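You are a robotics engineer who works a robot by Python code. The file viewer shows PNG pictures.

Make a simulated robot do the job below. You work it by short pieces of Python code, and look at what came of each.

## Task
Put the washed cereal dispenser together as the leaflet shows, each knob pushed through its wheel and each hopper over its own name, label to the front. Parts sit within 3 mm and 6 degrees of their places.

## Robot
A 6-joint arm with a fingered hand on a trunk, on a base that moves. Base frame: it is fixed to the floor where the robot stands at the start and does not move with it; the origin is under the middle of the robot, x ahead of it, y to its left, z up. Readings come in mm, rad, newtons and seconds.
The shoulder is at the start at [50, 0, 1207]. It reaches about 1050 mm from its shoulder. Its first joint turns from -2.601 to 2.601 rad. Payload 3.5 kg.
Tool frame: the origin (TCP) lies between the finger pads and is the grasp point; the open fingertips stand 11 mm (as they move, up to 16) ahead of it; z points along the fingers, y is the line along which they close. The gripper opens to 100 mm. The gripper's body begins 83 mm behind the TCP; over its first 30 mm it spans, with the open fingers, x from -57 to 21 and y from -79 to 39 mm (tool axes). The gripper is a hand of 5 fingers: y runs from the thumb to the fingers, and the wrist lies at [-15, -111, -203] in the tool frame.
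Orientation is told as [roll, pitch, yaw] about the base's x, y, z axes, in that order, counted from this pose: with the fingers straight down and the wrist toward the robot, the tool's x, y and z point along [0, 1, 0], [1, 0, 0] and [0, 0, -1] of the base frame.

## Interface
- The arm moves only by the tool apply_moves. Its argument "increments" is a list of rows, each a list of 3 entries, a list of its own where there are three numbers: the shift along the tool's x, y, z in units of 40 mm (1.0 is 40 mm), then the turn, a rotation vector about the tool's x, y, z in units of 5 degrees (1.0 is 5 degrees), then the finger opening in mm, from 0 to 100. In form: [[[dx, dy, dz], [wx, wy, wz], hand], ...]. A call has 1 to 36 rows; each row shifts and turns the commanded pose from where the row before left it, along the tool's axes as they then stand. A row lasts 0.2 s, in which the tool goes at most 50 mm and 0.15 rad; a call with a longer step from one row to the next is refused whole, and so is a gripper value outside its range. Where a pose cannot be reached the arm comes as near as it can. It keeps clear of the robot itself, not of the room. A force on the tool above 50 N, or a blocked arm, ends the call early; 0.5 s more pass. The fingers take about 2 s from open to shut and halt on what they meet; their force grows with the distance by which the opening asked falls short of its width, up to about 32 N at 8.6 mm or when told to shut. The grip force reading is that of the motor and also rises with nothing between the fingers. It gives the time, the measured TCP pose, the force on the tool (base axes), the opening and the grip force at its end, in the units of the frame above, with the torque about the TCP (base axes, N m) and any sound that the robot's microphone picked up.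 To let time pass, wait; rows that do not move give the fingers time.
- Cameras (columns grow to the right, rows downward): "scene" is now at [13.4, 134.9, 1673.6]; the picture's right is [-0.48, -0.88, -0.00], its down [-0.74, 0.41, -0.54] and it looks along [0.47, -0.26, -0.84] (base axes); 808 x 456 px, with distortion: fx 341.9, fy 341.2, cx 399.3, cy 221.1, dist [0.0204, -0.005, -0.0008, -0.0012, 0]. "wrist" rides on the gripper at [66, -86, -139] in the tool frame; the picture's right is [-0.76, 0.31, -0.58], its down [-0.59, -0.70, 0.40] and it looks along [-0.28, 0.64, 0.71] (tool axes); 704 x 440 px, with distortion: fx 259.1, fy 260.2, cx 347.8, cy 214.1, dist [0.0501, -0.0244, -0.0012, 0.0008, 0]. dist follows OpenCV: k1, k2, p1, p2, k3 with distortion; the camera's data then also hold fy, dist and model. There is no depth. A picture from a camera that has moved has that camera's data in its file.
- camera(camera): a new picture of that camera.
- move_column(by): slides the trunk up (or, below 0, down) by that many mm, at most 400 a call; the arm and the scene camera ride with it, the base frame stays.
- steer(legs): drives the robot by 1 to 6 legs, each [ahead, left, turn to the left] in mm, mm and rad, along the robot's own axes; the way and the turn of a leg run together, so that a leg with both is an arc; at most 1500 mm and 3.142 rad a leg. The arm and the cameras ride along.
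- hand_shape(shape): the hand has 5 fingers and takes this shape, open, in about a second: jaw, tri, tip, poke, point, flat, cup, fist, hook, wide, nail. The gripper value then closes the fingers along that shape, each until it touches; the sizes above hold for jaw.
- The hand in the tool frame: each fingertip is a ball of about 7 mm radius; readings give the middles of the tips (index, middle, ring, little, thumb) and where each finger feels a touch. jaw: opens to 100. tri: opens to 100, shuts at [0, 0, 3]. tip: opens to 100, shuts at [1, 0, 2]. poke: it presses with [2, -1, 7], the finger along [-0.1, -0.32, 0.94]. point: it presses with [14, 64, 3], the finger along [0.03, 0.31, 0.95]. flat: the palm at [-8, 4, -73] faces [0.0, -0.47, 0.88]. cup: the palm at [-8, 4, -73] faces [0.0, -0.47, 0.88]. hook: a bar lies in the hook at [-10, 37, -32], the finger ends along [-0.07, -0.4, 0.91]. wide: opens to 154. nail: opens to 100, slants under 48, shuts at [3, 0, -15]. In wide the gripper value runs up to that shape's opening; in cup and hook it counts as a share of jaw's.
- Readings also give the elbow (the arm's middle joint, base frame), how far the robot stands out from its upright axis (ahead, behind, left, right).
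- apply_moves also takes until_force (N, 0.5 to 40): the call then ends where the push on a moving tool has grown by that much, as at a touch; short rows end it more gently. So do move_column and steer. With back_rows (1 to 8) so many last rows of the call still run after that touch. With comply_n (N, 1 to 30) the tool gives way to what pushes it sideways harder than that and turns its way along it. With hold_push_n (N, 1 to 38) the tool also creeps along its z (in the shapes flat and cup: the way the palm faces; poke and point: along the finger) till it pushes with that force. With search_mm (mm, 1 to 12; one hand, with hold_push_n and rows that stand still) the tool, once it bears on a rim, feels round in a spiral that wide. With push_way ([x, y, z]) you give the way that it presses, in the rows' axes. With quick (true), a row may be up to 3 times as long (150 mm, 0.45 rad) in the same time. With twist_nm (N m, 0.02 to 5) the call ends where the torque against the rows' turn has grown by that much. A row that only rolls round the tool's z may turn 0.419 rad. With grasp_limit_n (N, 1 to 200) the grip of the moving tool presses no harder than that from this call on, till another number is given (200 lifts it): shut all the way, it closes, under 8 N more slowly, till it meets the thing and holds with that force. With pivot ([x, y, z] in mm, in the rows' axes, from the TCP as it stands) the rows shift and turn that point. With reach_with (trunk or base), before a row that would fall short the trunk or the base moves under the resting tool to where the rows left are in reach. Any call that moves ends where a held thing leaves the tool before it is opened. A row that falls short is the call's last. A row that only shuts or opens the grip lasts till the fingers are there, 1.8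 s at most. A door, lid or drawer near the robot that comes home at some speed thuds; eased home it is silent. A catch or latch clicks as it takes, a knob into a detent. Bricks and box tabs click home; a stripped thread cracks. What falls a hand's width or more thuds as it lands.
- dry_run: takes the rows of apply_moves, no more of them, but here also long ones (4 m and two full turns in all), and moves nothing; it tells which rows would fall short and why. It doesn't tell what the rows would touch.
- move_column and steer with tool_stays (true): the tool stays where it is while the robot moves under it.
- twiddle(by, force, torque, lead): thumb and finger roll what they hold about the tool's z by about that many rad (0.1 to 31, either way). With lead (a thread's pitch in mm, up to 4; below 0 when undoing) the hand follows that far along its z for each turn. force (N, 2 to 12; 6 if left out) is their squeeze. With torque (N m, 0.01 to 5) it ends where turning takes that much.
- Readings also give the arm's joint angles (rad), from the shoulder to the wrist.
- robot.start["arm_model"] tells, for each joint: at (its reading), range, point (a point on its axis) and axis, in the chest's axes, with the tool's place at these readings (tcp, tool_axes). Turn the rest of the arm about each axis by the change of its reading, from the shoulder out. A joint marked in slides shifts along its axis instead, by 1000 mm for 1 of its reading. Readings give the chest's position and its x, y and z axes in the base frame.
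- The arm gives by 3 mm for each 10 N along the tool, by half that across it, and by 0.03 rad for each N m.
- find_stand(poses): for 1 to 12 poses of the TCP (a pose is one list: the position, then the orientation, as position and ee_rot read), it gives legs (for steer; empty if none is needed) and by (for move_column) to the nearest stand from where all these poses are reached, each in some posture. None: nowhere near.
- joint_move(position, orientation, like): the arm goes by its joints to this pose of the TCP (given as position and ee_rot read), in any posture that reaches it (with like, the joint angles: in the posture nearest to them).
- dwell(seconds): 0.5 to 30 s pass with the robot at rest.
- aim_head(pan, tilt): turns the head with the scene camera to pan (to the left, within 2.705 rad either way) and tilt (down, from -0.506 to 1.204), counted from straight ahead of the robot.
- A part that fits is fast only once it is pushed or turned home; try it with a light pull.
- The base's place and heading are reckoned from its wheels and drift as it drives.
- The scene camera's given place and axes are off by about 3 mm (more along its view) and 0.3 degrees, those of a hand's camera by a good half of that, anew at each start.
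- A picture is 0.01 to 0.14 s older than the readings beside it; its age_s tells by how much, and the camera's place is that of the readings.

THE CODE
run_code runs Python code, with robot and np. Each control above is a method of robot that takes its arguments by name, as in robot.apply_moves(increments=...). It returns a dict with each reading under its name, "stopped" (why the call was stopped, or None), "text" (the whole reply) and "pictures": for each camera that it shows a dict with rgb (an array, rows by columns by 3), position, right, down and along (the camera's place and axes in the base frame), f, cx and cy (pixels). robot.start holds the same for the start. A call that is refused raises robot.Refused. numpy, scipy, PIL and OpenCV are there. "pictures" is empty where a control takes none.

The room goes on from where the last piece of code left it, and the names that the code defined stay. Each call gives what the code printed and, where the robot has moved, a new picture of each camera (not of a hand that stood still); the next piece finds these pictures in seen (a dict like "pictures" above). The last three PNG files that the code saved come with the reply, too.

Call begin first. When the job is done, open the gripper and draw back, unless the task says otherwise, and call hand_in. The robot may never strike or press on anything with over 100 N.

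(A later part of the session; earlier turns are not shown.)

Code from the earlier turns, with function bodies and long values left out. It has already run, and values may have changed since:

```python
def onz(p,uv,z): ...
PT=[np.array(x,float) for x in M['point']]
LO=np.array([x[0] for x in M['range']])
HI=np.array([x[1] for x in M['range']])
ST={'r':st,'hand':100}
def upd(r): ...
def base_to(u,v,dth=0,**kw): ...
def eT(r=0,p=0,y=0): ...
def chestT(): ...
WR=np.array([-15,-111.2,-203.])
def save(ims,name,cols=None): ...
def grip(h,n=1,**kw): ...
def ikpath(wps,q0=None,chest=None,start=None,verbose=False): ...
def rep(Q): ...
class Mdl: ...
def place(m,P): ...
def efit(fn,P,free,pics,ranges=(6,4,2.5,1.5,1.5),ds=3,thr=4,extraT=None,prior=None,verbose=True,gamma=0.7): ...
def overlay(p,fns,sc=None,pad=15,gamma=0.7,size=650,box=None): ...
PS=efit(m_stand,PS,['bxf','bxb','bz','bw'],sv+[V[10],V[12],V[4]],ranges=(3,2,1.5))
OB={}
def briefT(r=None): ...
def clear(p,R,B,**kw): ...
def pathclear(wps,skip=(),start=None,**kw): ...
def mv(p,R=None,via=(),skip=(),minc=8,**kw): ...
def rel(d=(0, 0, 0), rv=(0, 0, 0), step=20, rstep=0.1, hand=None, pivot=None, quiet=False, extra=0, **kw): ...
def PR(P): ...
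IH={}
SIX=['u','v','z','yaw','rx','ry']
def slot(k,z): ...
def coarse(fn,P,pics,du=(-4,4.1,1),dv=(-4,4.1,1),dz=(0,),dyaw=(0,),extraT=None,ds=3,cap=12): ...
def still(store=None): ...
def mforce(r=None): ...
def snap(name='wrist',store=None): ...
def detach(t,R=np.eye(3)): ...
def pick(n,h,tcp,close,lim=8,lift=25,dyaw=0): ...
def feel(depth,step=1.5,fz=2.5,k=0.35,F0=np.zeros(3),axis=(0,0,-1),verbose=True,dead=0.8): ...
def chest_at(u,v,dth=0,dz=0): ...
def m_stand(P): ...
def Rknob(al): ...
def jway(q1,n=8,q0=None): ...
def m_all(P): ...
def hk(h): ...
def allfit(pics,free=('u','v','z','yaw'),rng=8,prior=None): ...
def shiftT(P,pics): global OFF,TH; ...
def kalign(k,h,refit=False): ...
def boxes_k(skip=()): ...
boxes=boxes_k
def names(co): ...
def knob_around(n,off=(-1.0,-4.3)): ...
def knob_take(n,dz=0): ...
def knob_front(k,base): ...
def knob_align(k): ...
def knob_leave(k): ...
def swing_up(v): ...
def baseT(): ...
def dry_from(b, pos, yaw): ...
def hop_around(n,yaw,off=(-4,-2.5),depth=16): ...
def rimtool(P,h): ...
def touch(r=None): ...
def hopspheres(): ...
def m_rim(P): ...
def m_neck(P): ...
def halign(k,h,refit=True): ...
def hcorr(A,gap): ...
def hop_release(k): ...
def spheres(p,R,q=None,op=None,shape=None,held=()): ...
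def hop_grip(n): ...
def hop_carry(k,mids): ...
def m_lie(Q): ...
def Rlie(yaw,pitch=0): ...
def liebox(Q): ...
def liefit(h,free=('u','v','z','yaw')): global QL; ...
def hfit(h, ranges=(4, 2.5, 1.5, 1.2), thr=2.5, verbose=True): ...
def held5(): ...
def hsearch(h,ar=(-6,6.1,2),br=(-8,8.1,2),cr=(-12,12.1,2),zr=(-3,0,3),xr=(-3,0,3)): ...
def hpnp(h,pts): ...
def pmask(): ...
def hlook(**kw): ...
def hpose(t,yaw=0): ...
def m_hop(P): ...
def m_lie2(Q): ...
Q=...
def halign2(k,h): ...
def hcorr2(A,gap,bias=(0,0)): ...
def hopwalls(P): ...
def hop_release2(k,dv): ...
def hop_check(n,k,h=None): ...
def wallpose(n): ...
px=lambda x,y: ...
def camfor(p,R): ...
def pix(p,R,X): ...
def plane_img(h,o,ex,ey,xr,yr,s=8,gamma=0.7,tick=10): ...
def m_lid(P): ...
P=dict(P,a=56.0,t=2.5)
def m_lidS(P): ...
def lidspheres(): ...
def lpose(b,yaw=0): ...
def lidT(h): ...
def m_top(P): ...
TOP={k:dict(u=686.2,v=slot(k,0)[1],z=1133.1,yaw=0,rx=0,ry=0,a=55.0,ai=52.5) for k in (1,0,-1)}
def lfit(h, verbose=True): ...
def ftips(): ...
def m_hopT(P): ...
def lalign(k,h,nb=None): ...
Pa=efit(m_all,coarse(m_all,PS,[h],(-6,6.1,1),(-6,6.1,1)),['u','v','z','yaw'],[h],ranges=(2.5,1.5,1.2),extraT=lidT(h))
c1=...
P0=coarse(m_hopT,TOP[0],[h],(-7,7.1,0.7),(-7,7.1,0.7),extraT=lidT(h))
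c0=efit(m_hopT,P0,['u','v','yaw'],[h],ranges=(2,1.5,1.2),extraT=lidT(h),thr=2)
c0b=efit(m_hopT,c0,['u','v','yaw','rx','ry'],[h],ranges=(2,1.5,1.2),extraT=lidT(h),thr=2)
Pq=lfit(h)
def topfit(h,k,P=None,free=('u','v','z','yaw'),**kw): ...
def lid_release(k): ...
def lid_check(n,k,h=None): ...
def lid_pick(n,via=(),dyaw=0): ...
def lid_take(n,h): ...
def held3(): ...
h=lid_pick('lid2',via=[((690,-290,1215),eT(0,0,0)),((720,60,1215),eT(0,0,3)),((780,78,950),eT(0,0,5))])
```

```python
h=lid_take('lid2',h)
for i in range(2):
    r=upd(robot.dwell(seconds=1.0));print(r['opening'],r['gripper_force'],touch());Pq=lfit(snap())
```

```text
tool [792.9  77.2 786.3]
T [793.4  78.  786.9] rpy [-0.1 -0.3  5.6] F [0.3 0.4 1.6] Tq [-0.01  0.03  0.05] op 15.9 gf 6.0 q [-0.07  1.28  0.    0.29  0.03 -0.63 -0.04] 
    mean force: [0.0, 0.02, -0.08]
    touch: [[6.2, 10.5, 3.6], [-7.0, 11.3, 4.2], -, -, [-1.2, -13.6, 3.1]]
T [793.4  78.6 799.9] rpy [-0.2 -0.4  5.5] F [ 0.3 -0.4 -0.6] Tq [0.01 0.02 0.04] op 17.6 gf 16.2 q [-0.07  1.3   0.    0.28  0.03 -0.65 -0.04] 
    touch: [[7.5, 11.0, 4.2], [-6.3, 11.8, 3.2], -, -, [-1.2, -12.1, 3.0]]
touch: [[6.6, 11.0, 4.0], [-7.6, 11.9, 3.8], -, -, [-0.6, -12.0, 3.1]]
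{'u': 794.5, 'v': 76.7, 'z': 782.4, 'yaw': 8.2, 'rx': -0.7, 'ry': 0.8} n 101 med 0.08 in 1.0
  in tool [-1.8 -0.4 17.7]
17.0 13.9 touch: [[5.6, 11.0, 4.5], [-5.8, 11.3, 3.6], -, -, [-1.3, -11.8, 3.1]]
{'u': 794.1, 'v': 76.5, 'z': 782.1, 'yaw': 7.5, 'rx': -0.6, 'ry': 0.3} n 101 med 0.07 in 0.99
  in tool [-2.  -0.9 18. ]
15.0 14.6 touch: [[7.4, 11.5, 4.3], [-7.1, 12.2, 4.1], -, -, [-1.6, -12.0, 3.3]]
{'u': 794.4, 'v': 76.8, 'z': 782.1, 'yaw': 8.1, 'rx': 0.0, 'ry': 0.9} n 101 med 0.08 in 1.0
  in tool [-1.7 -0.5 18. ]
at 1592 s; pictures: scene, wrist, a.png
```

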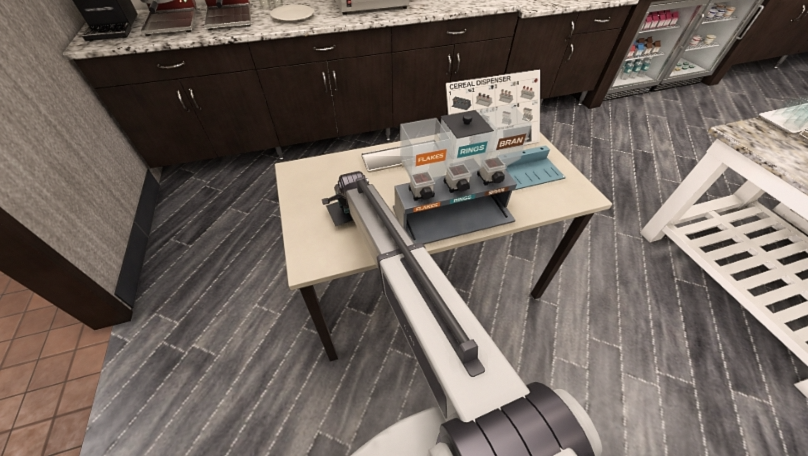

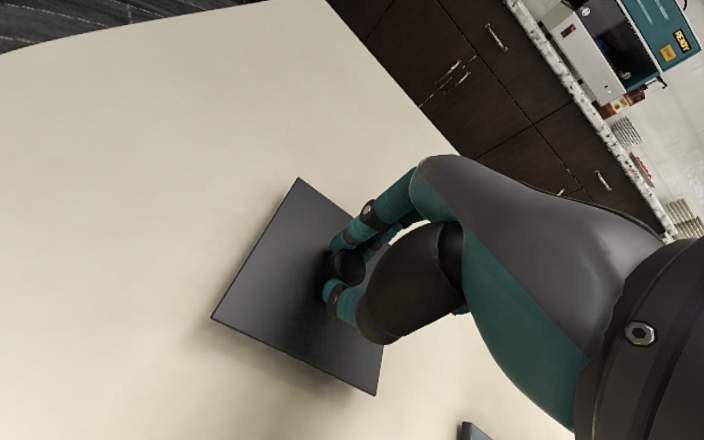

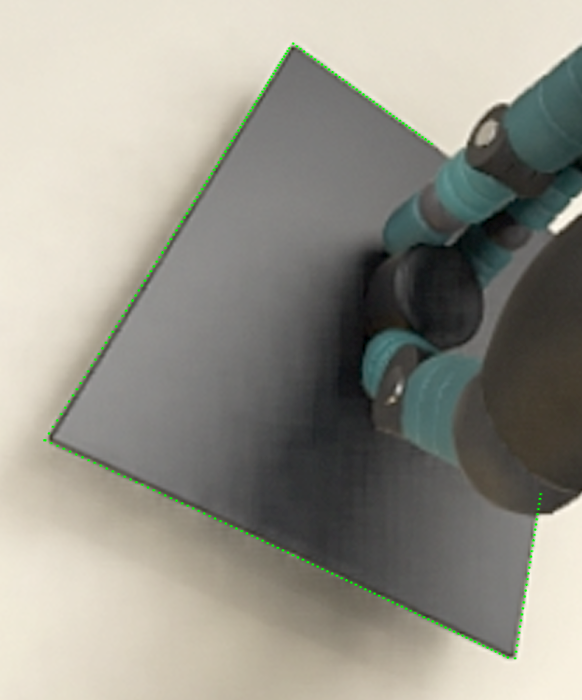

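```python
for b in ([780,70,860],[720,40,1050],[690,0,1190]):
    mv(*lpose(b),step=20,quiet=True);held3()
h=still();lfit(h);ST['held']=lidspheres()
mv(*lpose([686.5,-168,1185]),step=16,quiet=True);held3()
mv(*lpose([686.5,-168,1158]),step=8,quiet=True,minc=4);held3()
h=still();A=lalign(1,h)
hcorr2(A,11.5);held3();h=still();A=lalign(1,h);print(touch(),mforce().round(2));save([A['im']],'a.png',1)
```

```text
{'u': 689.4, 'v': -2.4, 'z': 1189.8, 'yaw': -0.7, 'rx': -0.5, 'ry': -0.7} n 101 med 0.06 in 0.99
  in tool [-2.3 -1.  17.9]
{'u': 688.2, 'v': -168.9, 'yaw': -0.0} n 280 med 0.16 in 0.95
to go [  0.2  -0.6 -21.7] yaw -0.6 tilt -0.5 -0.2 in tool [-2.4 -1.3 18. ]
{'u': 688.1, 'v': -168.5, 'yaw': -0.1} n 233 med 0.1 in 0.97
to go [  0.2   1.2 -11.7] yaw -0.1 tilt -0.1 -0.4 in tool [-2.5 -1.2 18.2]
touch: [[5.9, 9.4, 4.0], [-6.9, 10.8, 4.3], -, -, [-1.1, -13.0, 3.9]] [ 0.33 -0.14 -0.66]
at 1605 s; pictures: scene, wrist, a.png
```

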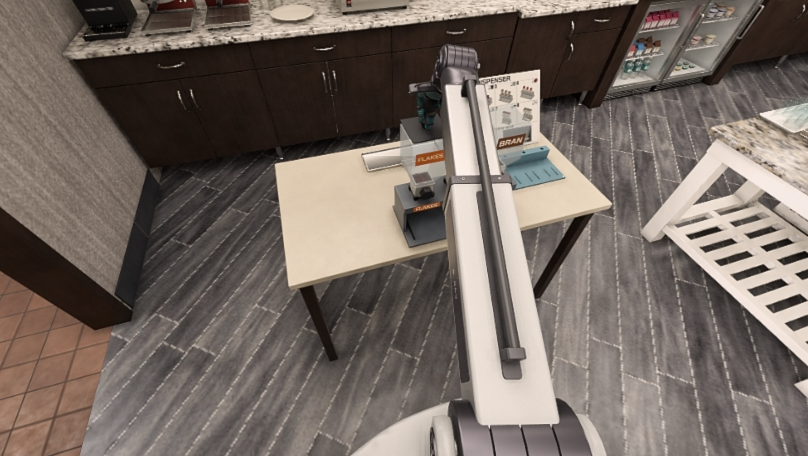

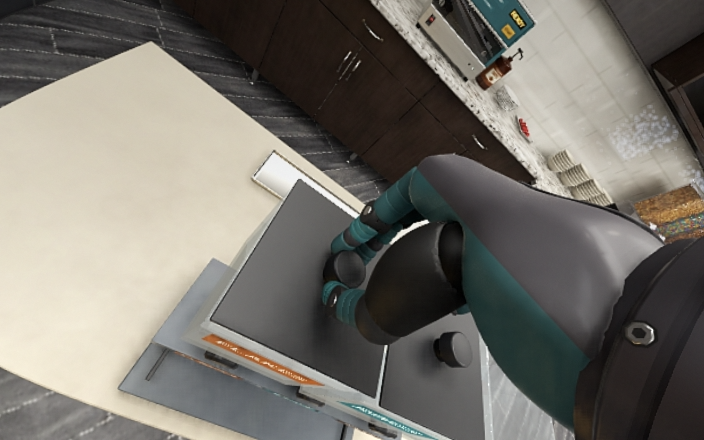

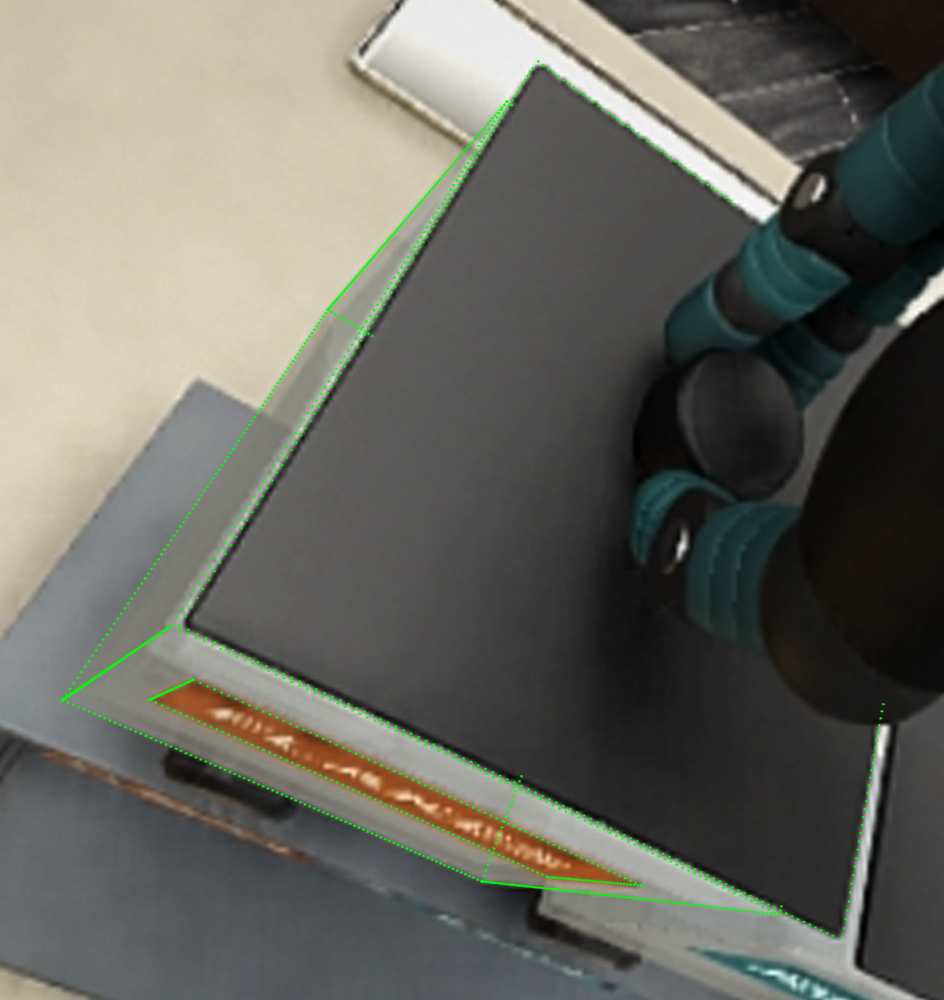

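```python
def lid_seat(k,A):
    rel((A['d'][0]*0.8,A['d'][1]*0.8,A['d'][2]+9.7),quiet=True,extra=2)
    h=still();A=lalign(k,h)
    if np.abs(A['d'][:2]).max()>1.3 or abs(A['dy'])>1.3: print('not aligned');return h,A
    if np.abs(A['d'][:2]).max()>0.6: rel((A['d'][0]*0.7,A['d'][1]*0.7,0),quiet=True,extra=2)
    print(feel(5,step=1,fz=1.0,F0=np.array([0,0,-0.6]),dead=0.7))
    h=still();A=lalign(k,h)
    print(feel(7,step=0.7,fz=1.2,F0=np.array([0,0,-0.6]),dead=0.7))
    h=still();A=lalign(k,h);print(touch(),mforce().round(2));save([A['im']],'a.png',1);return h,A
h,A=lid_seat(1,A)
```

```text
{'u': 687.0, 'v': -168.4, 'yaw': -0.0} n 223 med 0.09 in 0.99
to go [ 0.2 -0.1 -9.7] yaw -1.6 tilt 0.4 0.3 in tool [-2.4 -1.2 18.1]
not aligned
at 1606 s; pictures: scene, wrist
```

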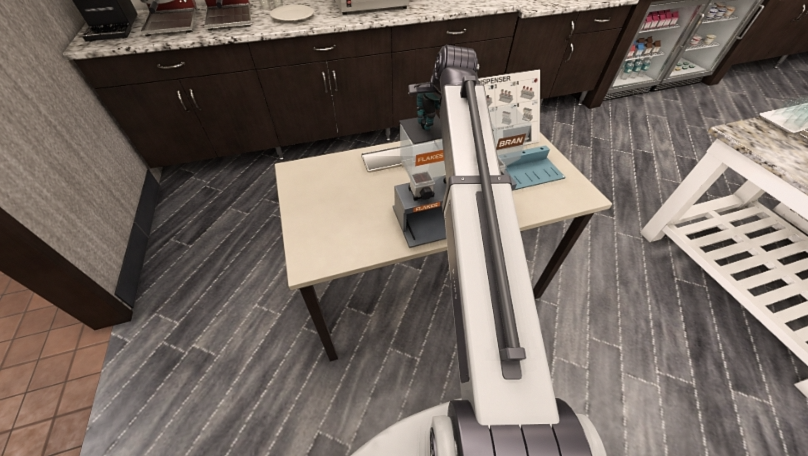

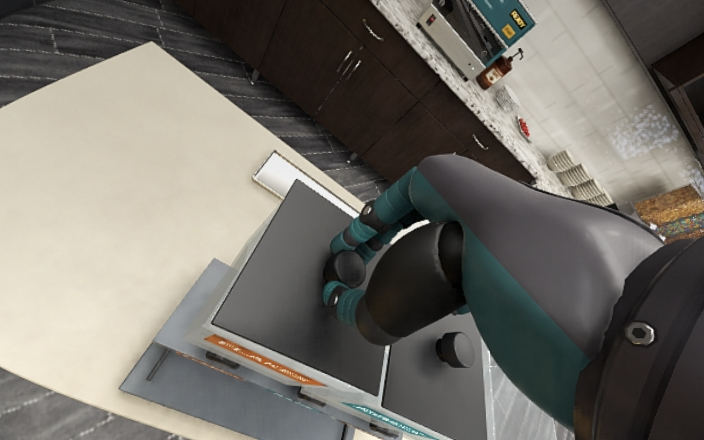

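```python
h=still();A=lalign(1,h)
if abs(A['dy'])>0.7:
    rel((0,0,0),(0,0,A['dy']*0.8),pivot=PR(A['P'])[0],quiet=True,extra=2);h=still();A=lalign(1,h)
h,A=lid_seat(1,A)
```

```text
{'u': 686.9, 'v': -168.4, 'yaw': -0.0} n 226 med 0.09 in 0.98
to go [ 0.2 -0.1 -9.6] yaw -1.6 tilt 0.4 0.3 in tool [-2.4 -1.2 18.2]
{'u': 686.3, 'v': -167.5, 'yaw': -0.0} n 245 med 0.1 in 0.98
to go [  0.2  -0.4 -10.2] yaw -0.3 tilt 0.5 0.5 in tool [-2.4 -1.2 18.2]
{'u': 686.2, 'v': -167.5, 'yaw': -0.0} n 230 med 0.1 in 0.98
to go [  0.2  -0.4 -10.2] yaw -0.3 tilt 0.5 0.6 in tool [-2.4 -1.2 18.1]
1 [ 688.9 -166.  1163.6] F [ 0.1 -0.1  0.3] Tq [ 0.02 -0.01  0.02] op 16.4 
2 [ 688.9 -166.4 1162. ] F [0.2 0.3 0. ] Tq [ 0.01 -0.02  0.01] op 16.4 
3 [ 688.9 -166.4 1162. ] F [ 0.3 -0.   0.1] Tq [-0.01  0.02  0.01] op 16.3 
4 [ 688.5 -165.9 1160.7] F [-0.1  0.1 -0.1] Tq [-0.05 -0.02 -0.01] op 16.3 
5 [ 688.9 -165.9 1159.2] F [ 0.2 -0.3  0.1] Tq [ 0.   -0.01  0.03] op 16.3 
(5, True)
{'u': 688.5, 'v': -169.2, 'yaw': 0.0} n 233 med 0.1 in 0.98
to go [-0.2 -1.1 -3.5] yaw -0.1 tilt 0.8 0.2 in tool [-2.3 -1.2 18.2]
0.7 [ 689.9 -167.2 1158.5] F [-0.1 -0.1  0. ] Tq [-0.03 -0.01  0.01] op 16.3 
1.4 [ 688.1 -166.1 1157.3] F [ 0.4 -0.3 -0.1] Tq [-0.04  0.   -0.02] op 16.4 
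2.1 [ 688.1 -166.1 1157.3] F [-0.2 -0.3  0.1] Tq [0.   0.   0.04] op 16.4 
2.8 [ 687.4 -164.1 1156.2] F [ 0.  -0.3 -0.1] Tq [0.01 0.01 0.03] op 16.4 
3.5 [ 687.6 -164.1 1155.8] F [-0.2  0.1  1.8] Tq [ 0.   -0.01  0.  ] op 16.5 
(3.5, False)
{'u': 687.6, 'v': -168.7, 'yaw': -0.3} n 233 med 0.1 in 0.99
to go [ 0.3 -0.8 -1.4] yaw 0.0 tilt -0.0 0.4 in tool [-2.4 -1.2 18. ]
touch: [[5.9, 9.9, 4.1], [-7.5, 10.6, 4.6], -, -, [-1.0, -13.1, 3.2]] [-0.44 -0.33  1.14]
at 1622 s; pictures: scene, wrist, a.png
```

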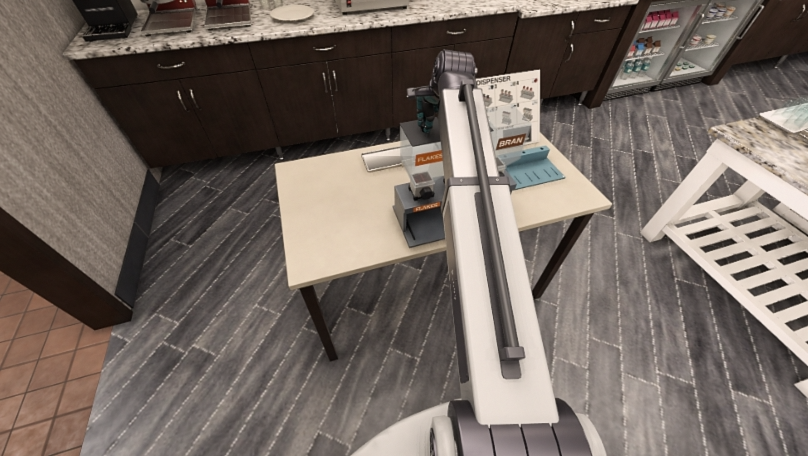

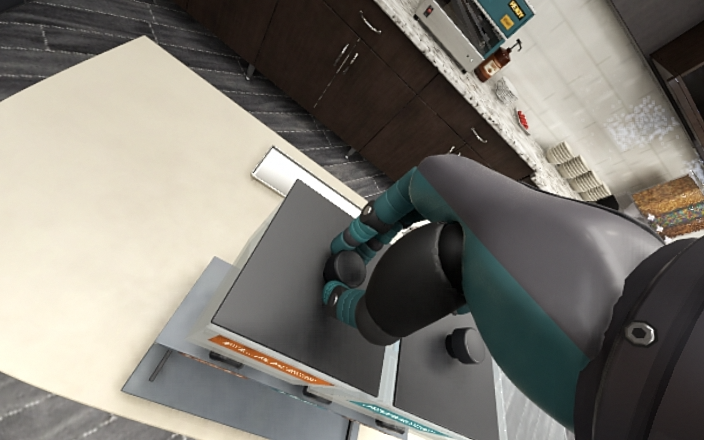

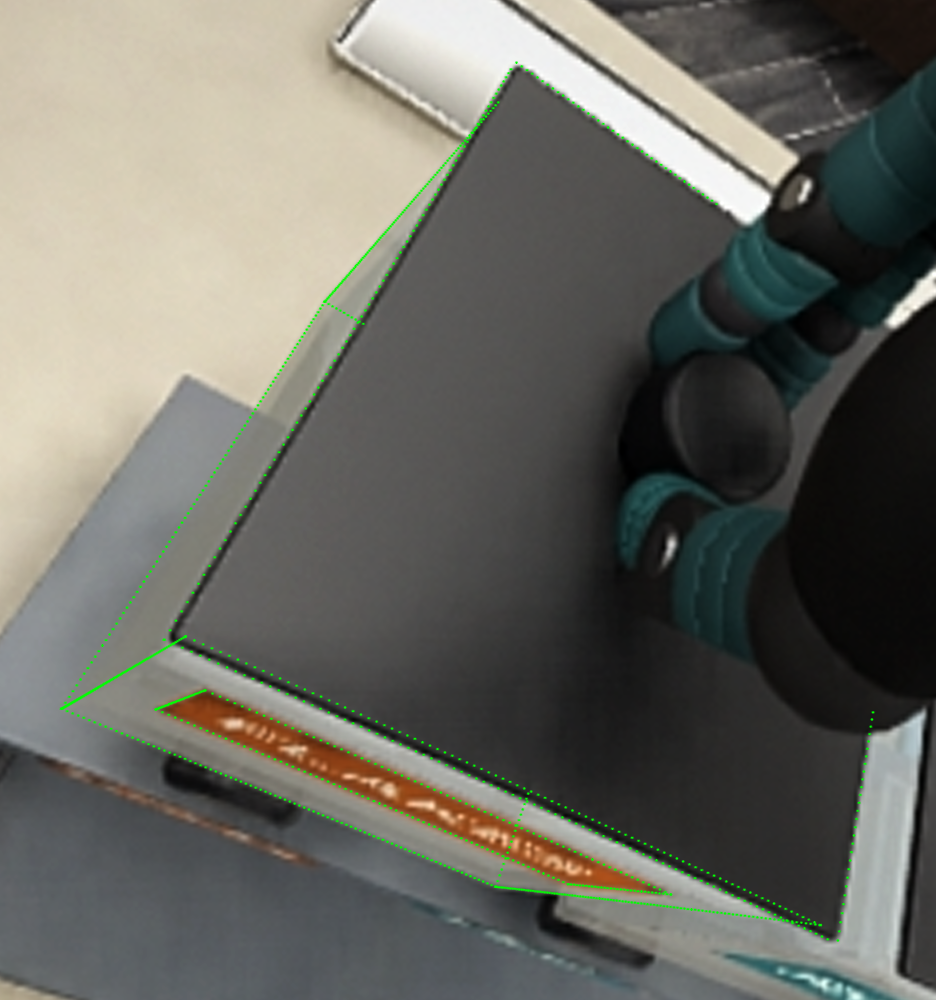

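```python
h=lid_release(1)
print([ (b[0],np.round(b[1]),np.round(b[3])) for b in boxes() if b[0].startswith('lid') or b[0] in('BRAN','FLAKES')])
```

```text
17 18.2 touch: [[6.5, 9.8, 4.2], [-6.0, 10.9, 4.3], -, -, [-1.2, -13.3, 3.3]] [-0.1  0.4  1.1]
21 20.1 touch: [[5.8, 10.4, 4.0], -, -, -, [-0.7, -13.1, 4.1]] [-0.   0.2  0.5]
26 24.9 no touch [-0.  -0.   0.2]
34 31.6 no touch [0.2 0.2 0.1]
42 39.0 no touch [ 0.2 -0.1  0. ]
no touch [0.3 0.6 0. ] None
no touch [-0.1 -0.3  0.1] None
no touch [-0.2  0.1  0.3] None
{'u': 686.1, 'v': -167.8, 'z': 1137.0, 'yaw': -0.4, 'rx': 0.3, 'ry': 0.3} n 121 med 0.08 in 1.0
{'u': 686.5, 'v': -168.6, 'z': 1133.6, 'yaw': -0.3} n 216 med 0.1 in 0.99
lid2 vs hopper [-0.4  0.8  1. ] yaw -0.0
[('lid3', array([ 887., -452.,  764.]), array([56., 56.,  4.])), ('lid3', array([ 887., -452.,  778.]), array([12., 12., 10.])), ('BRAN', array([ 686., -419., 1070.]), array([55, 55, 63])), ('BRAN', array([ 686., -419.,  981.]), array([42, 44, 27])), ('FLAKES', array([ 686., -169., 1070.]), array([55, 55, 63])), ('FLAKES', array([ 686., -169.,  981.]), array([42, 44, 27])), ('lid1', array([ 686., -294., 1132.]), array([56., 56.,  4.])), ('lid1', array([ 686., -294., 1146.]), array([12., 12., 10.])), ('lid2', array([ 686., -169., 1132.]), array([56., 56.,  4.])), ('lid2', array([ 686., -169., 1146.]), array([12., 12., 10.]))]
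at 1631 s; pictures: scene, wrist, a.png
```

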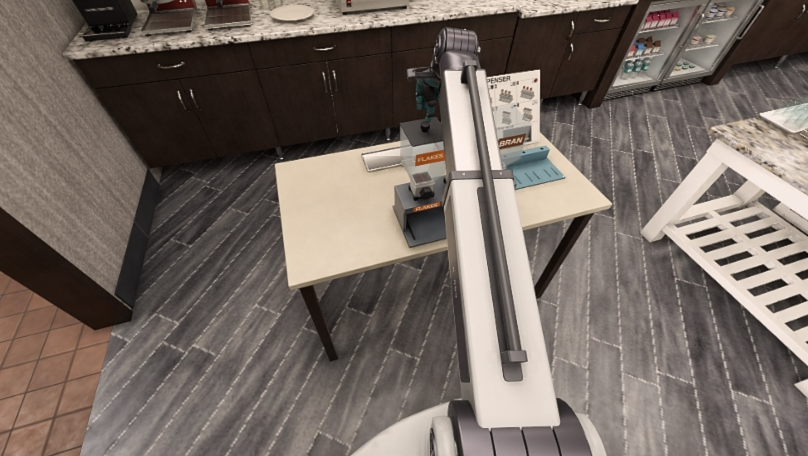

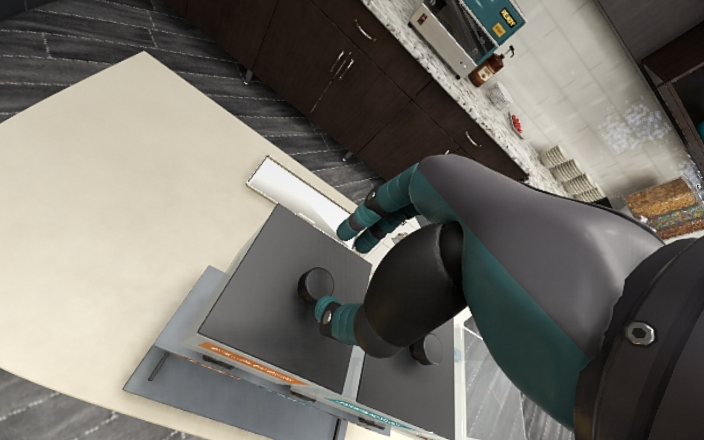

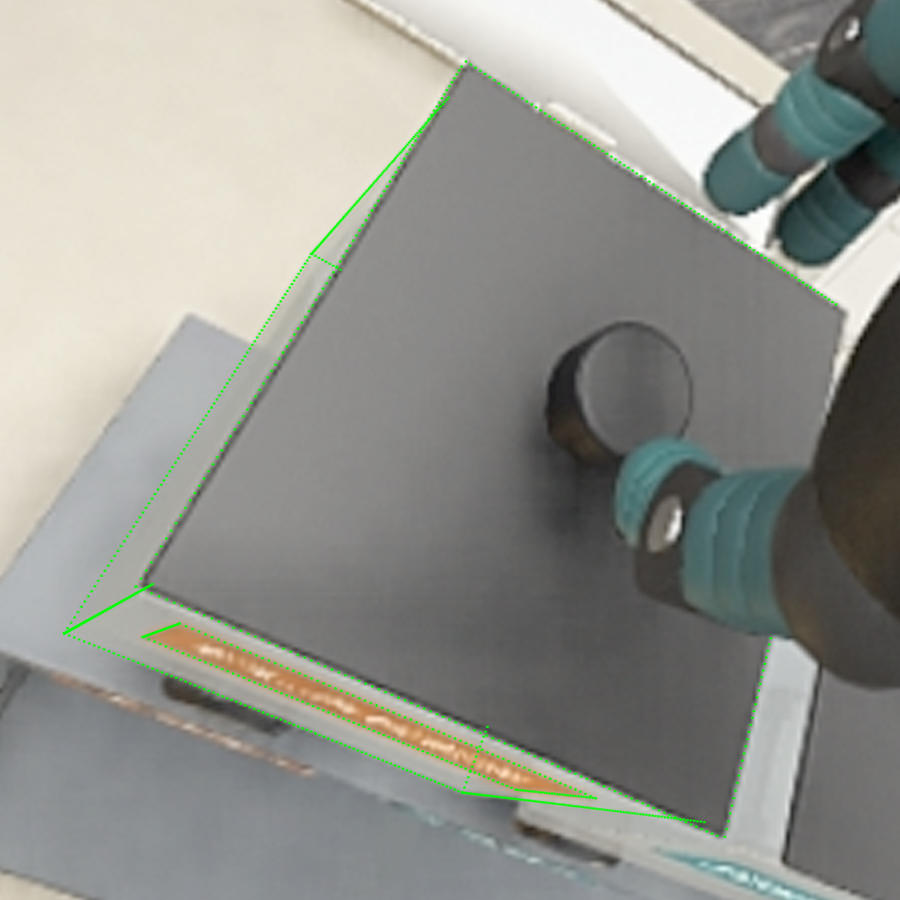

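```python
sc=snap('scene') if False else None
```

```text
at 1631 s; pictures: none, as the robot has not moved
```

```python
rel((0,0,25),quiet=True)
def withchest(ch,f):
    global chestT
    old=chestT;chestT=lambda:ch
    try: return f()
    finally: chestT=old
def reachd(ch,p,R): return np.linalg.norm(ch[0]+ch[1]@PT[1]-(np.array(p)+R@WR))
B=boxes(('lid3',))
for base in [(120,-700),(160,-750),(160,-850),(200,-800),(200,-900),(120,-800)]:
    ch=chest_at(*base)
    for yaw in (47.6,62.6,77.6,92.6):
        R=eT(0,0,yaw);cs=[withchest(ch,lambda:clear(np.array([888,-452,z]),R,[b for b in B if b[0]!='table'],op=48)) for z in (788,840,900,960,1020,1080,1140)]
        c=min(cs);print(base,yaw,round(reachd(ch,(888,-452,788),R)),c,'place',round(reachd(ch,(688,-417,1160),eT(0,0,yaw-92.6 if yaw>70 else yaw-2.6))))
upd(robot.aim_head(pan=-0.9,tilt=0.85));hs=snap('scene');save([hs['rgb']],'a.png',1)
```

```text
(120, -700) 47.6 704 (20.1, 'BRAN', [66.0, -86.0, -143.0]) place 512
(120, -700) 62.6 726 (34.4, 'BRAN', [66.0, -86.0, -143.0]) place 529
(120, -700) 77.6 752 (42.7, 'BRAN', [99.0, -160.0, -240.0]) place 525
(120, -700) 92.6 779 (46.0, 'BRAN', [137.0, -132.0, -247.0]) place 509
(160, -750) 47.6 681 (20.1, 'BRAN', [66.0, -86.0, -143.0]) place 500
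(160, -750) 62.6 701 (34.4, 'BRAN', [66.0, -86.0, -143.0]) place 514
(160, -750) 77.6 725 (50.0, 'leaflet', [-42.0, 8.0, -27.0]) place 527
(160, -750) 92.6 753 (51.1, 'leaflet', [-42.0, 8.0, -27.0]) place 508
(160, -850) 47.6 717 (20.1, 'BRAN', [66.0, -86.0, -143.0]) place 555
(160, -850) 62.6 734 (34.4, 'BRAN', [66.0, -86.0, -143.0]) place 566
(160, -850) 77.6 757 (50.0, 'leaflet', [-42.0, 8.0, -27.0]) place 597
(160, -850) 92.6 783 (51.1, 'leaflet', [-42.0, 8.0, -27.0]) place 576
(200, -800) 47.6 663 (20.1, 'BRAN', [66.0, -86.0, -143.0]) place 496
(200, -800) 62.6 680 (34.4, 'BRAN', [66.0, -86.0, -143.0]) place 507
(200, -800) 77.6 704 (50.0, 'leaflet', [-42.0, 8.0, -27.0]) place 536
(200, -800) 92.6 730 (51.1, 'leaflet', [-42.0, 8.0, -27.0]) place 514
(200, -900) 47.6 707 (20.1, 'BRAN', [66.0, -86.0, -143.0]) place 560
(200, -900) 62.6 722 (34.4, 'BRAN', [66.0, -86.0, -143.0]) place 568
(200, -900) 77.6 743 (50.0, 'leaflet', [-42.0, 8.0, -27.0]) place 613
(200, -900) 92.6 769 (51.1, 'leaflet', [-42.0, 8.0, -27.0]) place 590
(120, -800) 47.6 733 (20.1, 'BRAN', [66.0, -86.0, -143.0]) place 558
(120, -800) 62.6 752 (34.4, 'BRAN', [66.0, -86.0, -143.0]) place 571
(120, -800) 77.6 776 (50.0, 'leaflet', [-42.0, 8.0, -27.0]) place 588
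(120, -800) 92.6 803 (51.1, 'leaflet', [-42.0, 8.0, -27.0]) place 568
at 1634 s; pictures: scene, wrist, a.png
```

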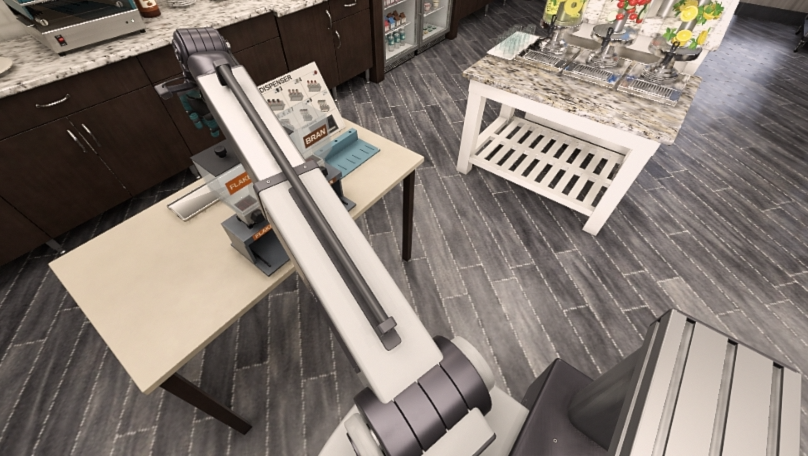

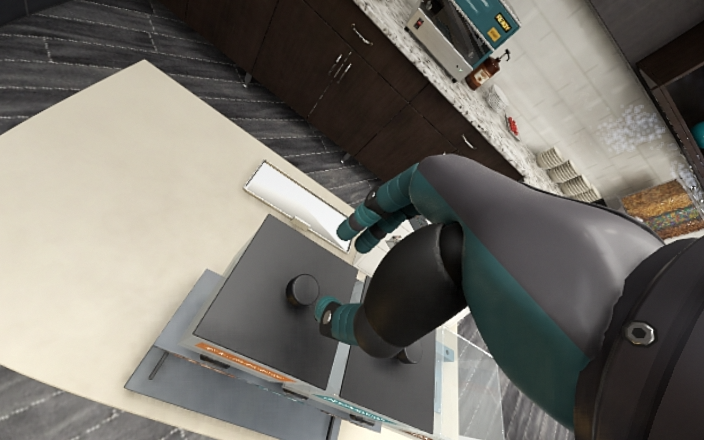

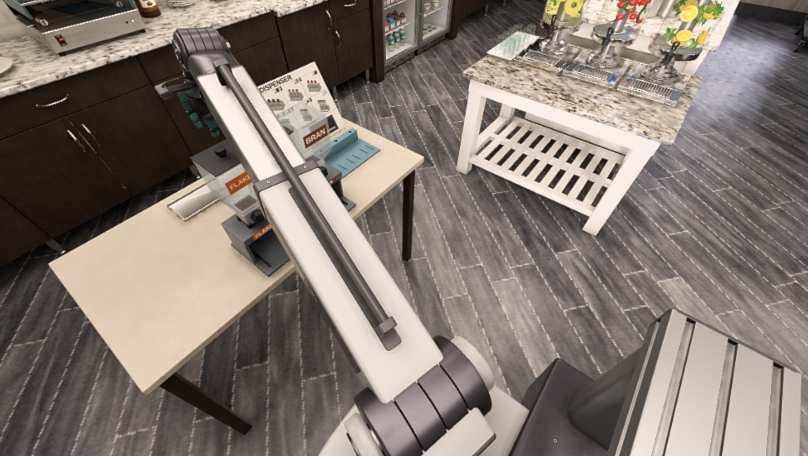

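```python
print(onz(hs,[(463,173),(592,235),(407,261)],0) if True else '')
mv((640,-60,1260),eT(0,0,0),quiet=True);briefT()
ch=chest_at(140,-780)
Q=ikpath([((870,-640,1200),eT(0,0,45)),((888,-480,1100),eT(0,0,92.6)),((888,-452,900),eT(0,0,92.6)),((888,-452,788),eT(0,0,92.6))],chest=ch,start=(np.array([877,-837,1260.]),eT(0,0,0)));rep(Q)
Q=ikpath([((888,-452,1200),eT(0,0,92.6)),((760,-430,1200),eT(0,0,45)),((688,-417,1200),eT(0,0,0)),((688,-417,1155),eT(0,0,0))],chest=ch,q0=Q[-1],start=(np.array([888,-452,788.]),eT(0,0,92.6)));rep(Q);print(LO,HI)
```

```text
Traceback (most recent call last):
  File "code259", line 1, in <module>
    print(onz(hs,[(463,173),(592,235),(407,261)],0) if True else '')
          ~~~^^^^^^^^^^^^^^^^^^^^^^^^^^^^^^^^^^^^^^
  File "code2", line 18, in onz
    o,v=ray(p,uv); return o+v*(z-o[2])/v[2]
        ~~~^^^^^^
  File "code2", line 15, in ray
    K,d=Kd(p); x=cv2.undistortPoints(np.array(uv,float).reshape(-1,1,2),K,d).reshape(2)
                 ~~~~~~~~~~~~~~~~~~~~~~~~~~~~~~~~~~~~~~~~~~~~~~~~~~~~~~~~~~~~~~~~~~~^^^
ValueError: cannot reshape array of size 6 into shape (2,)
at 1634 s; pictures: none, as the robot has not moved
```

```python
for uv in [(463,173),(592,235),(407,261)]: print(onz(hs,uv,0).round())
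mv((640,-60,1260),eT(0,0,0),quiet=True);briefT()
ch=chest_at(140,-780)
Q=ikpath([((870,-640,1200),eT(0,0,45)),((888,-480,1100),eT(0,0,92.6)),((888,-452,900),eT(0,0,92.6)),((888,-452,788),eT(0,0,92.6))],chest=ch,start=(np.array([877,-837,1260.]),eT(0,0,0)));rep(Q)
Q=ikpath([((888,-452,1200),eT(0,0,92.6)),((760,-430,1200),eT(0,0,45)),((688,-417,1200),eT(0,0,0)),((688,-417,1155),eT(0,0,0))],chest=ch,q0=Q[-1],start=(np.array([888,-452,788.]),eT(0,0,92.6)));rep(Q);print(LO,HI)
```

```text
[  739. -1735.     0.]
[ -214. -1725.     0.]
[ 583. -839.    0.]
T [ 639.2  -57.3 1261.4] rpy [-0.1 -0.2 -0.2] F [-0.6 -0.3 -0.1] Tq [-0.01  0.01 -0.01] op 39.0 gf 0.1 q [ 0.12  1.98  0.    0.16  0.07 -1.34 -0.11] 
end [-0.29  1.29  0.    0.3   0.68 -1.2  -1.55] min [-0.29  1.29  0.    0.15  0.14 -1.55 -1.55] max [ 0.09  1.97  0.    0.3   0.68 -1.2  -0.21] ok True
end [-0.73  1.86  0.    0.06 -0.42 -1.36  0.72] min [-0.73  1.34  0.    0.06 -0.42 -1.63 -1.52] max [-0.29  1.93  0.    0.29  0.67 -1.24  0.72] ok True
[-2.57  0.66  0.    0.   -2.86 -2.01 -3.  ] [2.57 2.41 0.   0.33 2.86 2.01 3.  ]
at 1635 s; pictures: scene, wrist
```

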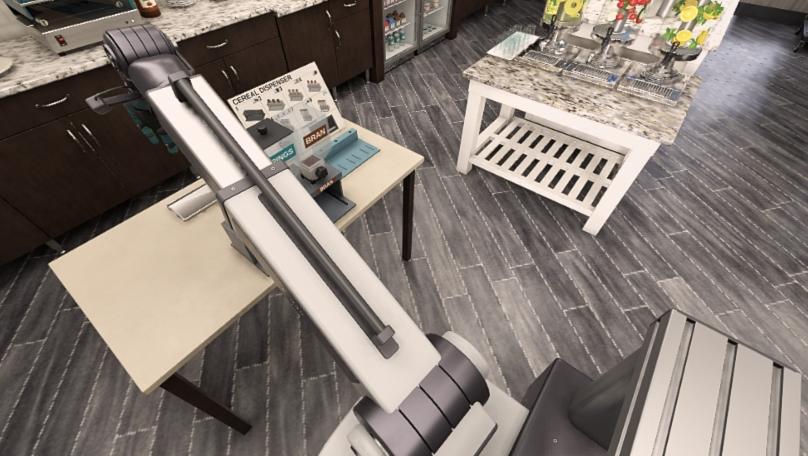

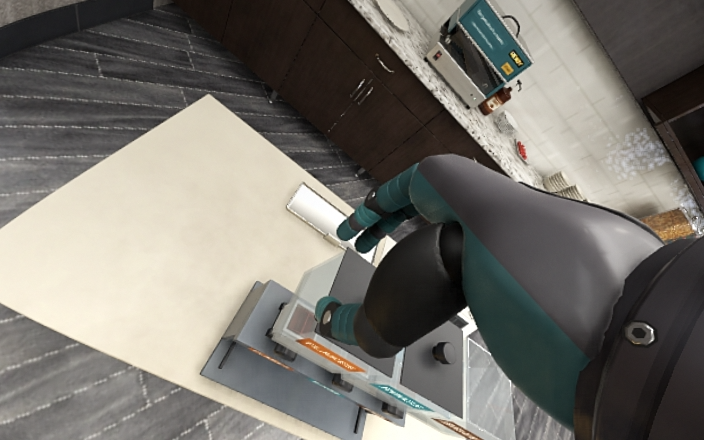

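```python
base_to(-95,-780);base_to(140,-780);briefT()
upd(robot.aim_head(pan=0.45,tilt=0.85))
mv((720,-620,1130),eT(0,0,25),via=[((760,-650,1260),eT(0,0,15))],quiet=True,minc=30);h=still();briefT()
P=allfit([h],rng=16);save([overlay(h,m_all(P),size=900)],'a.png',1)
```

```text
base [ -90.19 -769.87    0.  ] 0.3526826753543609 None
base [ 135.11 -780.78    0.  ] 0.008907998275866634 None
T [ 871.2 -837.8 1263.5] rpy [-0.  -0.2 -0. ] F [-0.5  0.4 -0.2] Tq [ 0.02 -0.03 -0.05] op 39.0 gf 0.1 q [ 0.12  1.98  0.    0.16  0.08 -1.34 -0.12] 
Traceback (most recent call last):
  File "code261", line 3, in <module>
    mv((720,-620,1130),eT(0,0,25),via=[((760,-650,1260),eT(0,0,15))],quiet=True,minc=30);h=still();briefT()
    ~~^^^^^^^^^^^^^^^^^^^^^^^^^^^^^^^^^^^^^^^^^^^^^^^^^^^^^^^^^^^^^^^^^^^^^^^^^^^^^^^^^^
  File "code34", line 77, in mv
    return goT(p,R,via=via,**kw)
  File "code9", line 29, in goT
    r=go(T2B(*p),None if R is None else Rz(TH)@R,via=v,quiet=True,**kw)
  File "code6", line 31, in go
    if 'would fall short' in t: raise RuntimeError(t)
                                ^^^^^^^^^^^^^^^^^^^^^
RuntimeError: would fall short: row 5 (row 5: joint 3 at its end (1 is at the shoulder); short by 30.0 mm and 0.035 rad; the last pose is in reach with the trunk moved by -50.0 mm; with reach_with the robot looks for a place from which the rows are in reach)
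at 1643 s; pictures: scene, wrist
```

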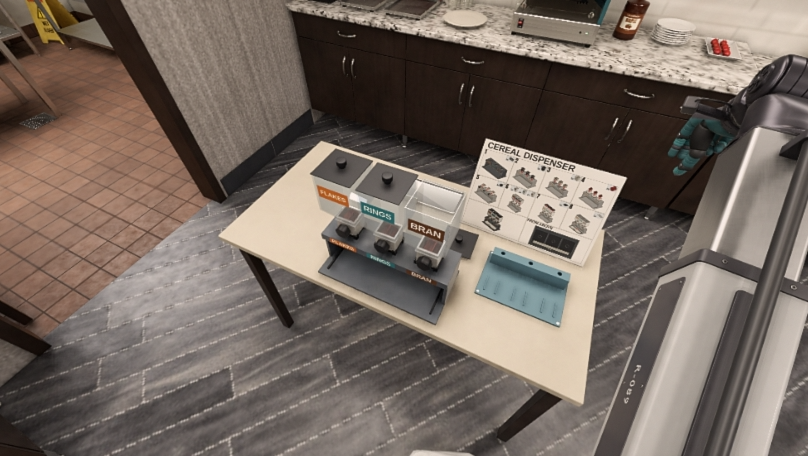

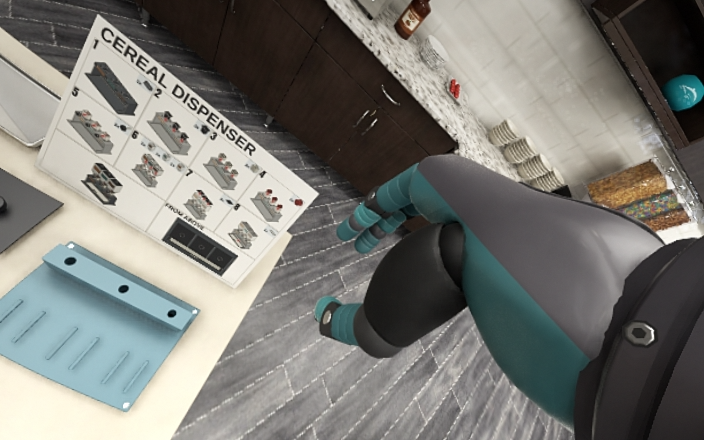

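```python
hs=snap('scene');P=coarse(m_all,PS,[hs],(-24,24.1,1.5),(-24,24.1,1.5),dyaw=(-1,0,1));P=efit(m_all,P,['u','v','yaw'],[hs],ranges=(2.5,1.5,1.2));save([overlay(hs,m_all(P),size=800)],'b.png',1)
shiftT(P,[hs]);print(baseT())
mv((790,-600,1230),eT(0,0,45),quiet=True,minc=30);h=still();briefT()
P=allfit([h],rng=8);save([overlay(h,m_all(P),size=900)],'a.png',1)
```

```text
{'u': 691.3, 'v': -293.2, 'yaw': -0.2} n 1169 med 0.32 in 0.67
[ 131.2 -782.8]
T [ 788.1 -599.7 1230.4] rpy [-0.2 -0.1 45. ] F [-0.4  0.8  0.3] Tq [0.02 0.   0.02] op 39.0 gf 0.0 q [-0.17  1.96  0.    0.11  0.36 -1.41 -0.57] 
    mean force: [0.32, 0.4, -0.23]
{'u': 688.1, 'v': -293.8, 'z': 900.2, 'yaw': -0.2} n 801 med 0.26 in 0.81
at 1646 s; pictures: scene, wrist, b.png, a.png
```

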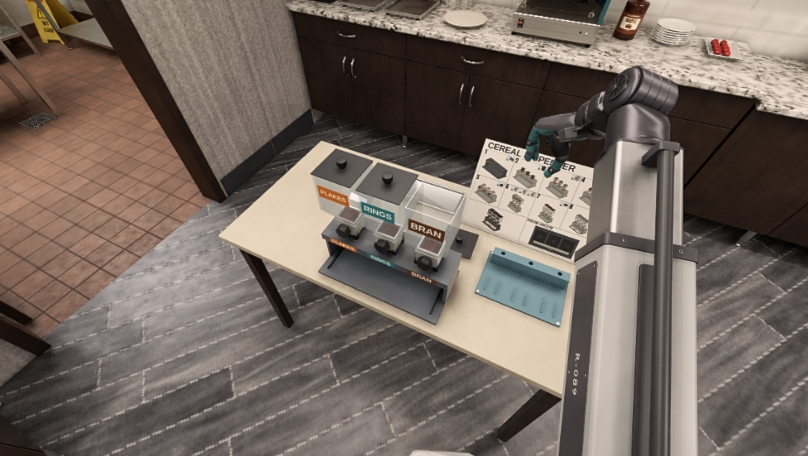

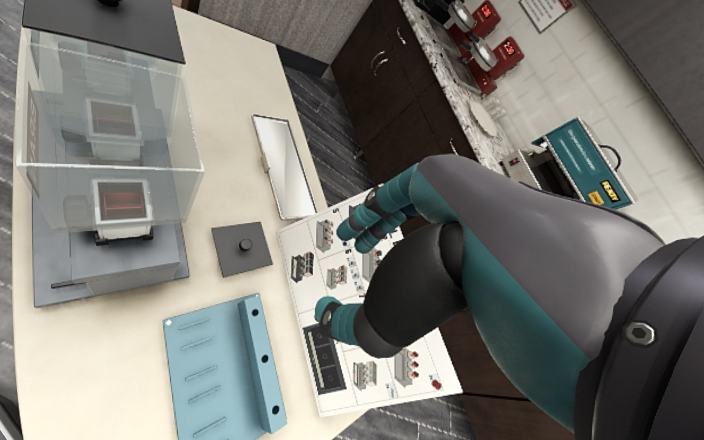

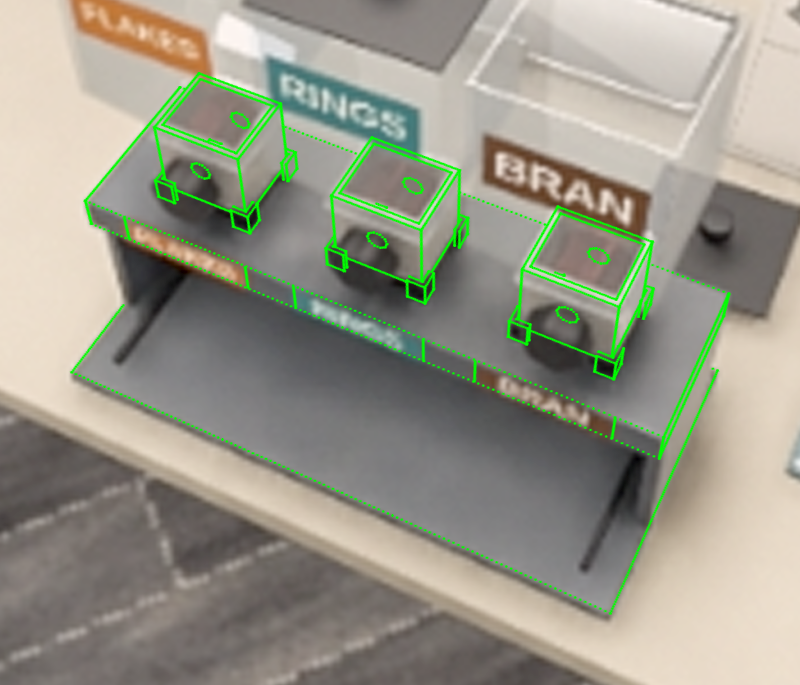

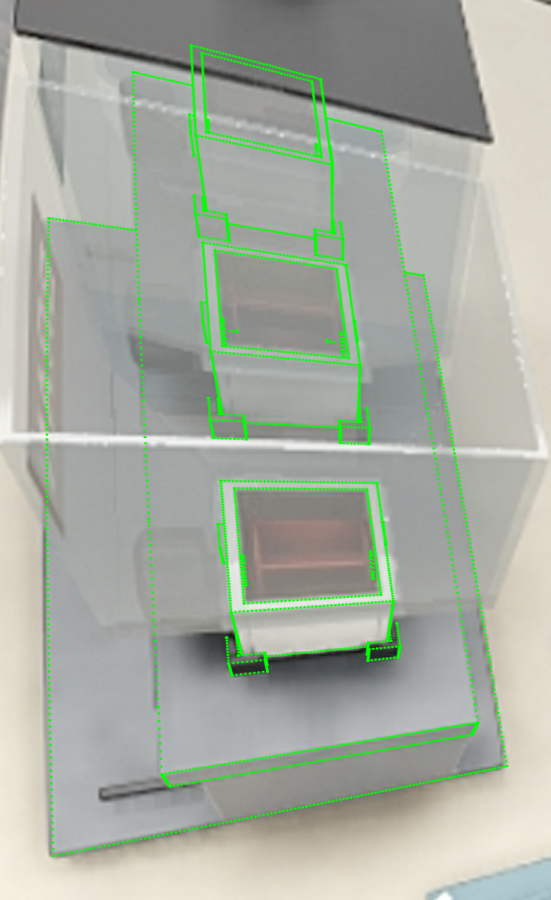

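```python
shiftT(P,[h]);HT=[h]
OB['lid3'][1]['yaw']=92.6
grip(48,3)
print(pathclear([((860,-560,1160),eT(0,0,70)),((885,-480,1020),eT(0,0,90)),((888,-452,820),eT(0,0,92.6))],op=48))
mv((860,-560,1160),eT(0,0,70),quiet=True,minc=25);HT.append(still())
mv((885,-480,1020),eT(0,0,90),quiet=True,minc=25,step=25);HT.append(still());briefT()
```

```text
(26.8, 'lid3', [8.0, 31.0, 3.0], [888.0, -452.0, 820.0])
T [ 883.8 -481.6 1019.1] rpy [ 0.3 -0.3 90.3] F [0.  0.7 0.9] Tq [0.   0.   0.04] op 46.9 gf 0.1 q [-0.25  1.59  0.    0.27  0.64 -1.44 -1.35] 
    mean force: [-0.15, -0.28, -0.29]
at 1652 s; pictures: scene, wrist
```

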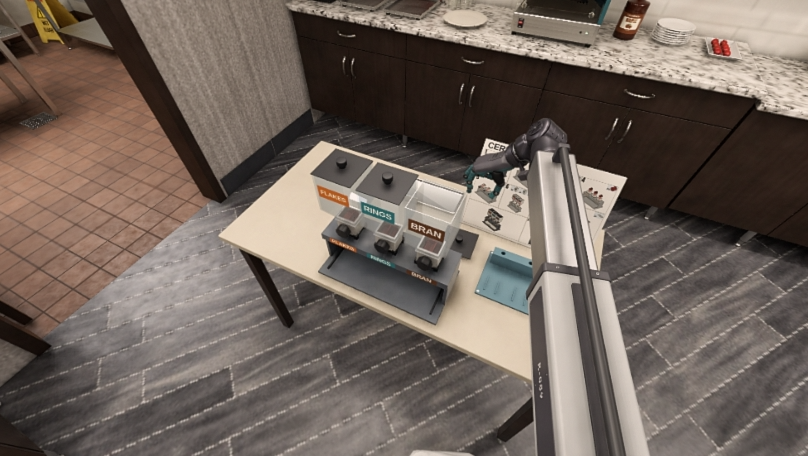

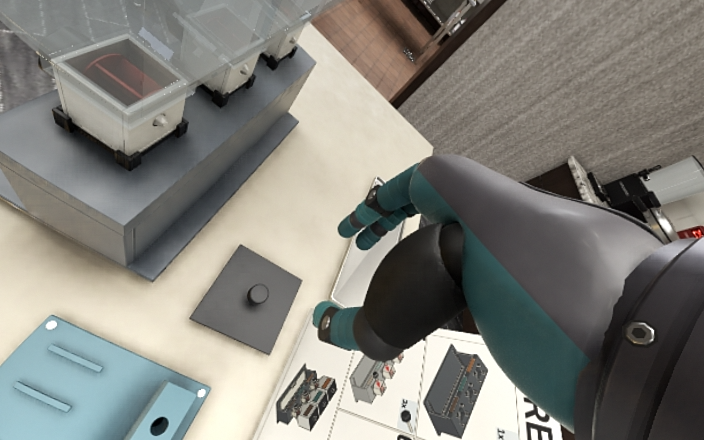

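```python
n='lid3';P=OB[n][1]
mv((P['u'],P['v']+3,P['z']+50),eT(0,0,92.6),step=20,quiet=True,minc=15);h=still();briefT();HT.append(h)
Q=dict(P,a=56.3,z=768.9);Q=coarse(m_lidS,Q,[h],(-8,8.1,0.8),(-8,8.1,0.8),dyaw=(-2,0,2));Q=efit(m_lidS,Q,['u','v','z','yaw'],[h],ranges=(3,2,1.5,1.2));OB[n]=(m_lidS,Q)
save([overlay(h,m_lidS(Q),size=600)],'b.png',1)
```

```text
T [ 889.2 -450.2  818. ] rpy [-0.1  0.3 92.3] F [-0.2 -0.  -0.3] Tq [-0.    0.01  0.01] op 46.9 gf 0.0 q [-0.29  1.33  0.    0.3   0.66 -1.22 -1.51] 
    mean force: [0.09, 0.1, 0.09]
{'u': 887.2, 'v': -450.7, 'z': 767.8, 'yaw': 92.5} n 114 med 0.07 in 0.98
at 1655 s; pictures: scene, wrist, b.png
```

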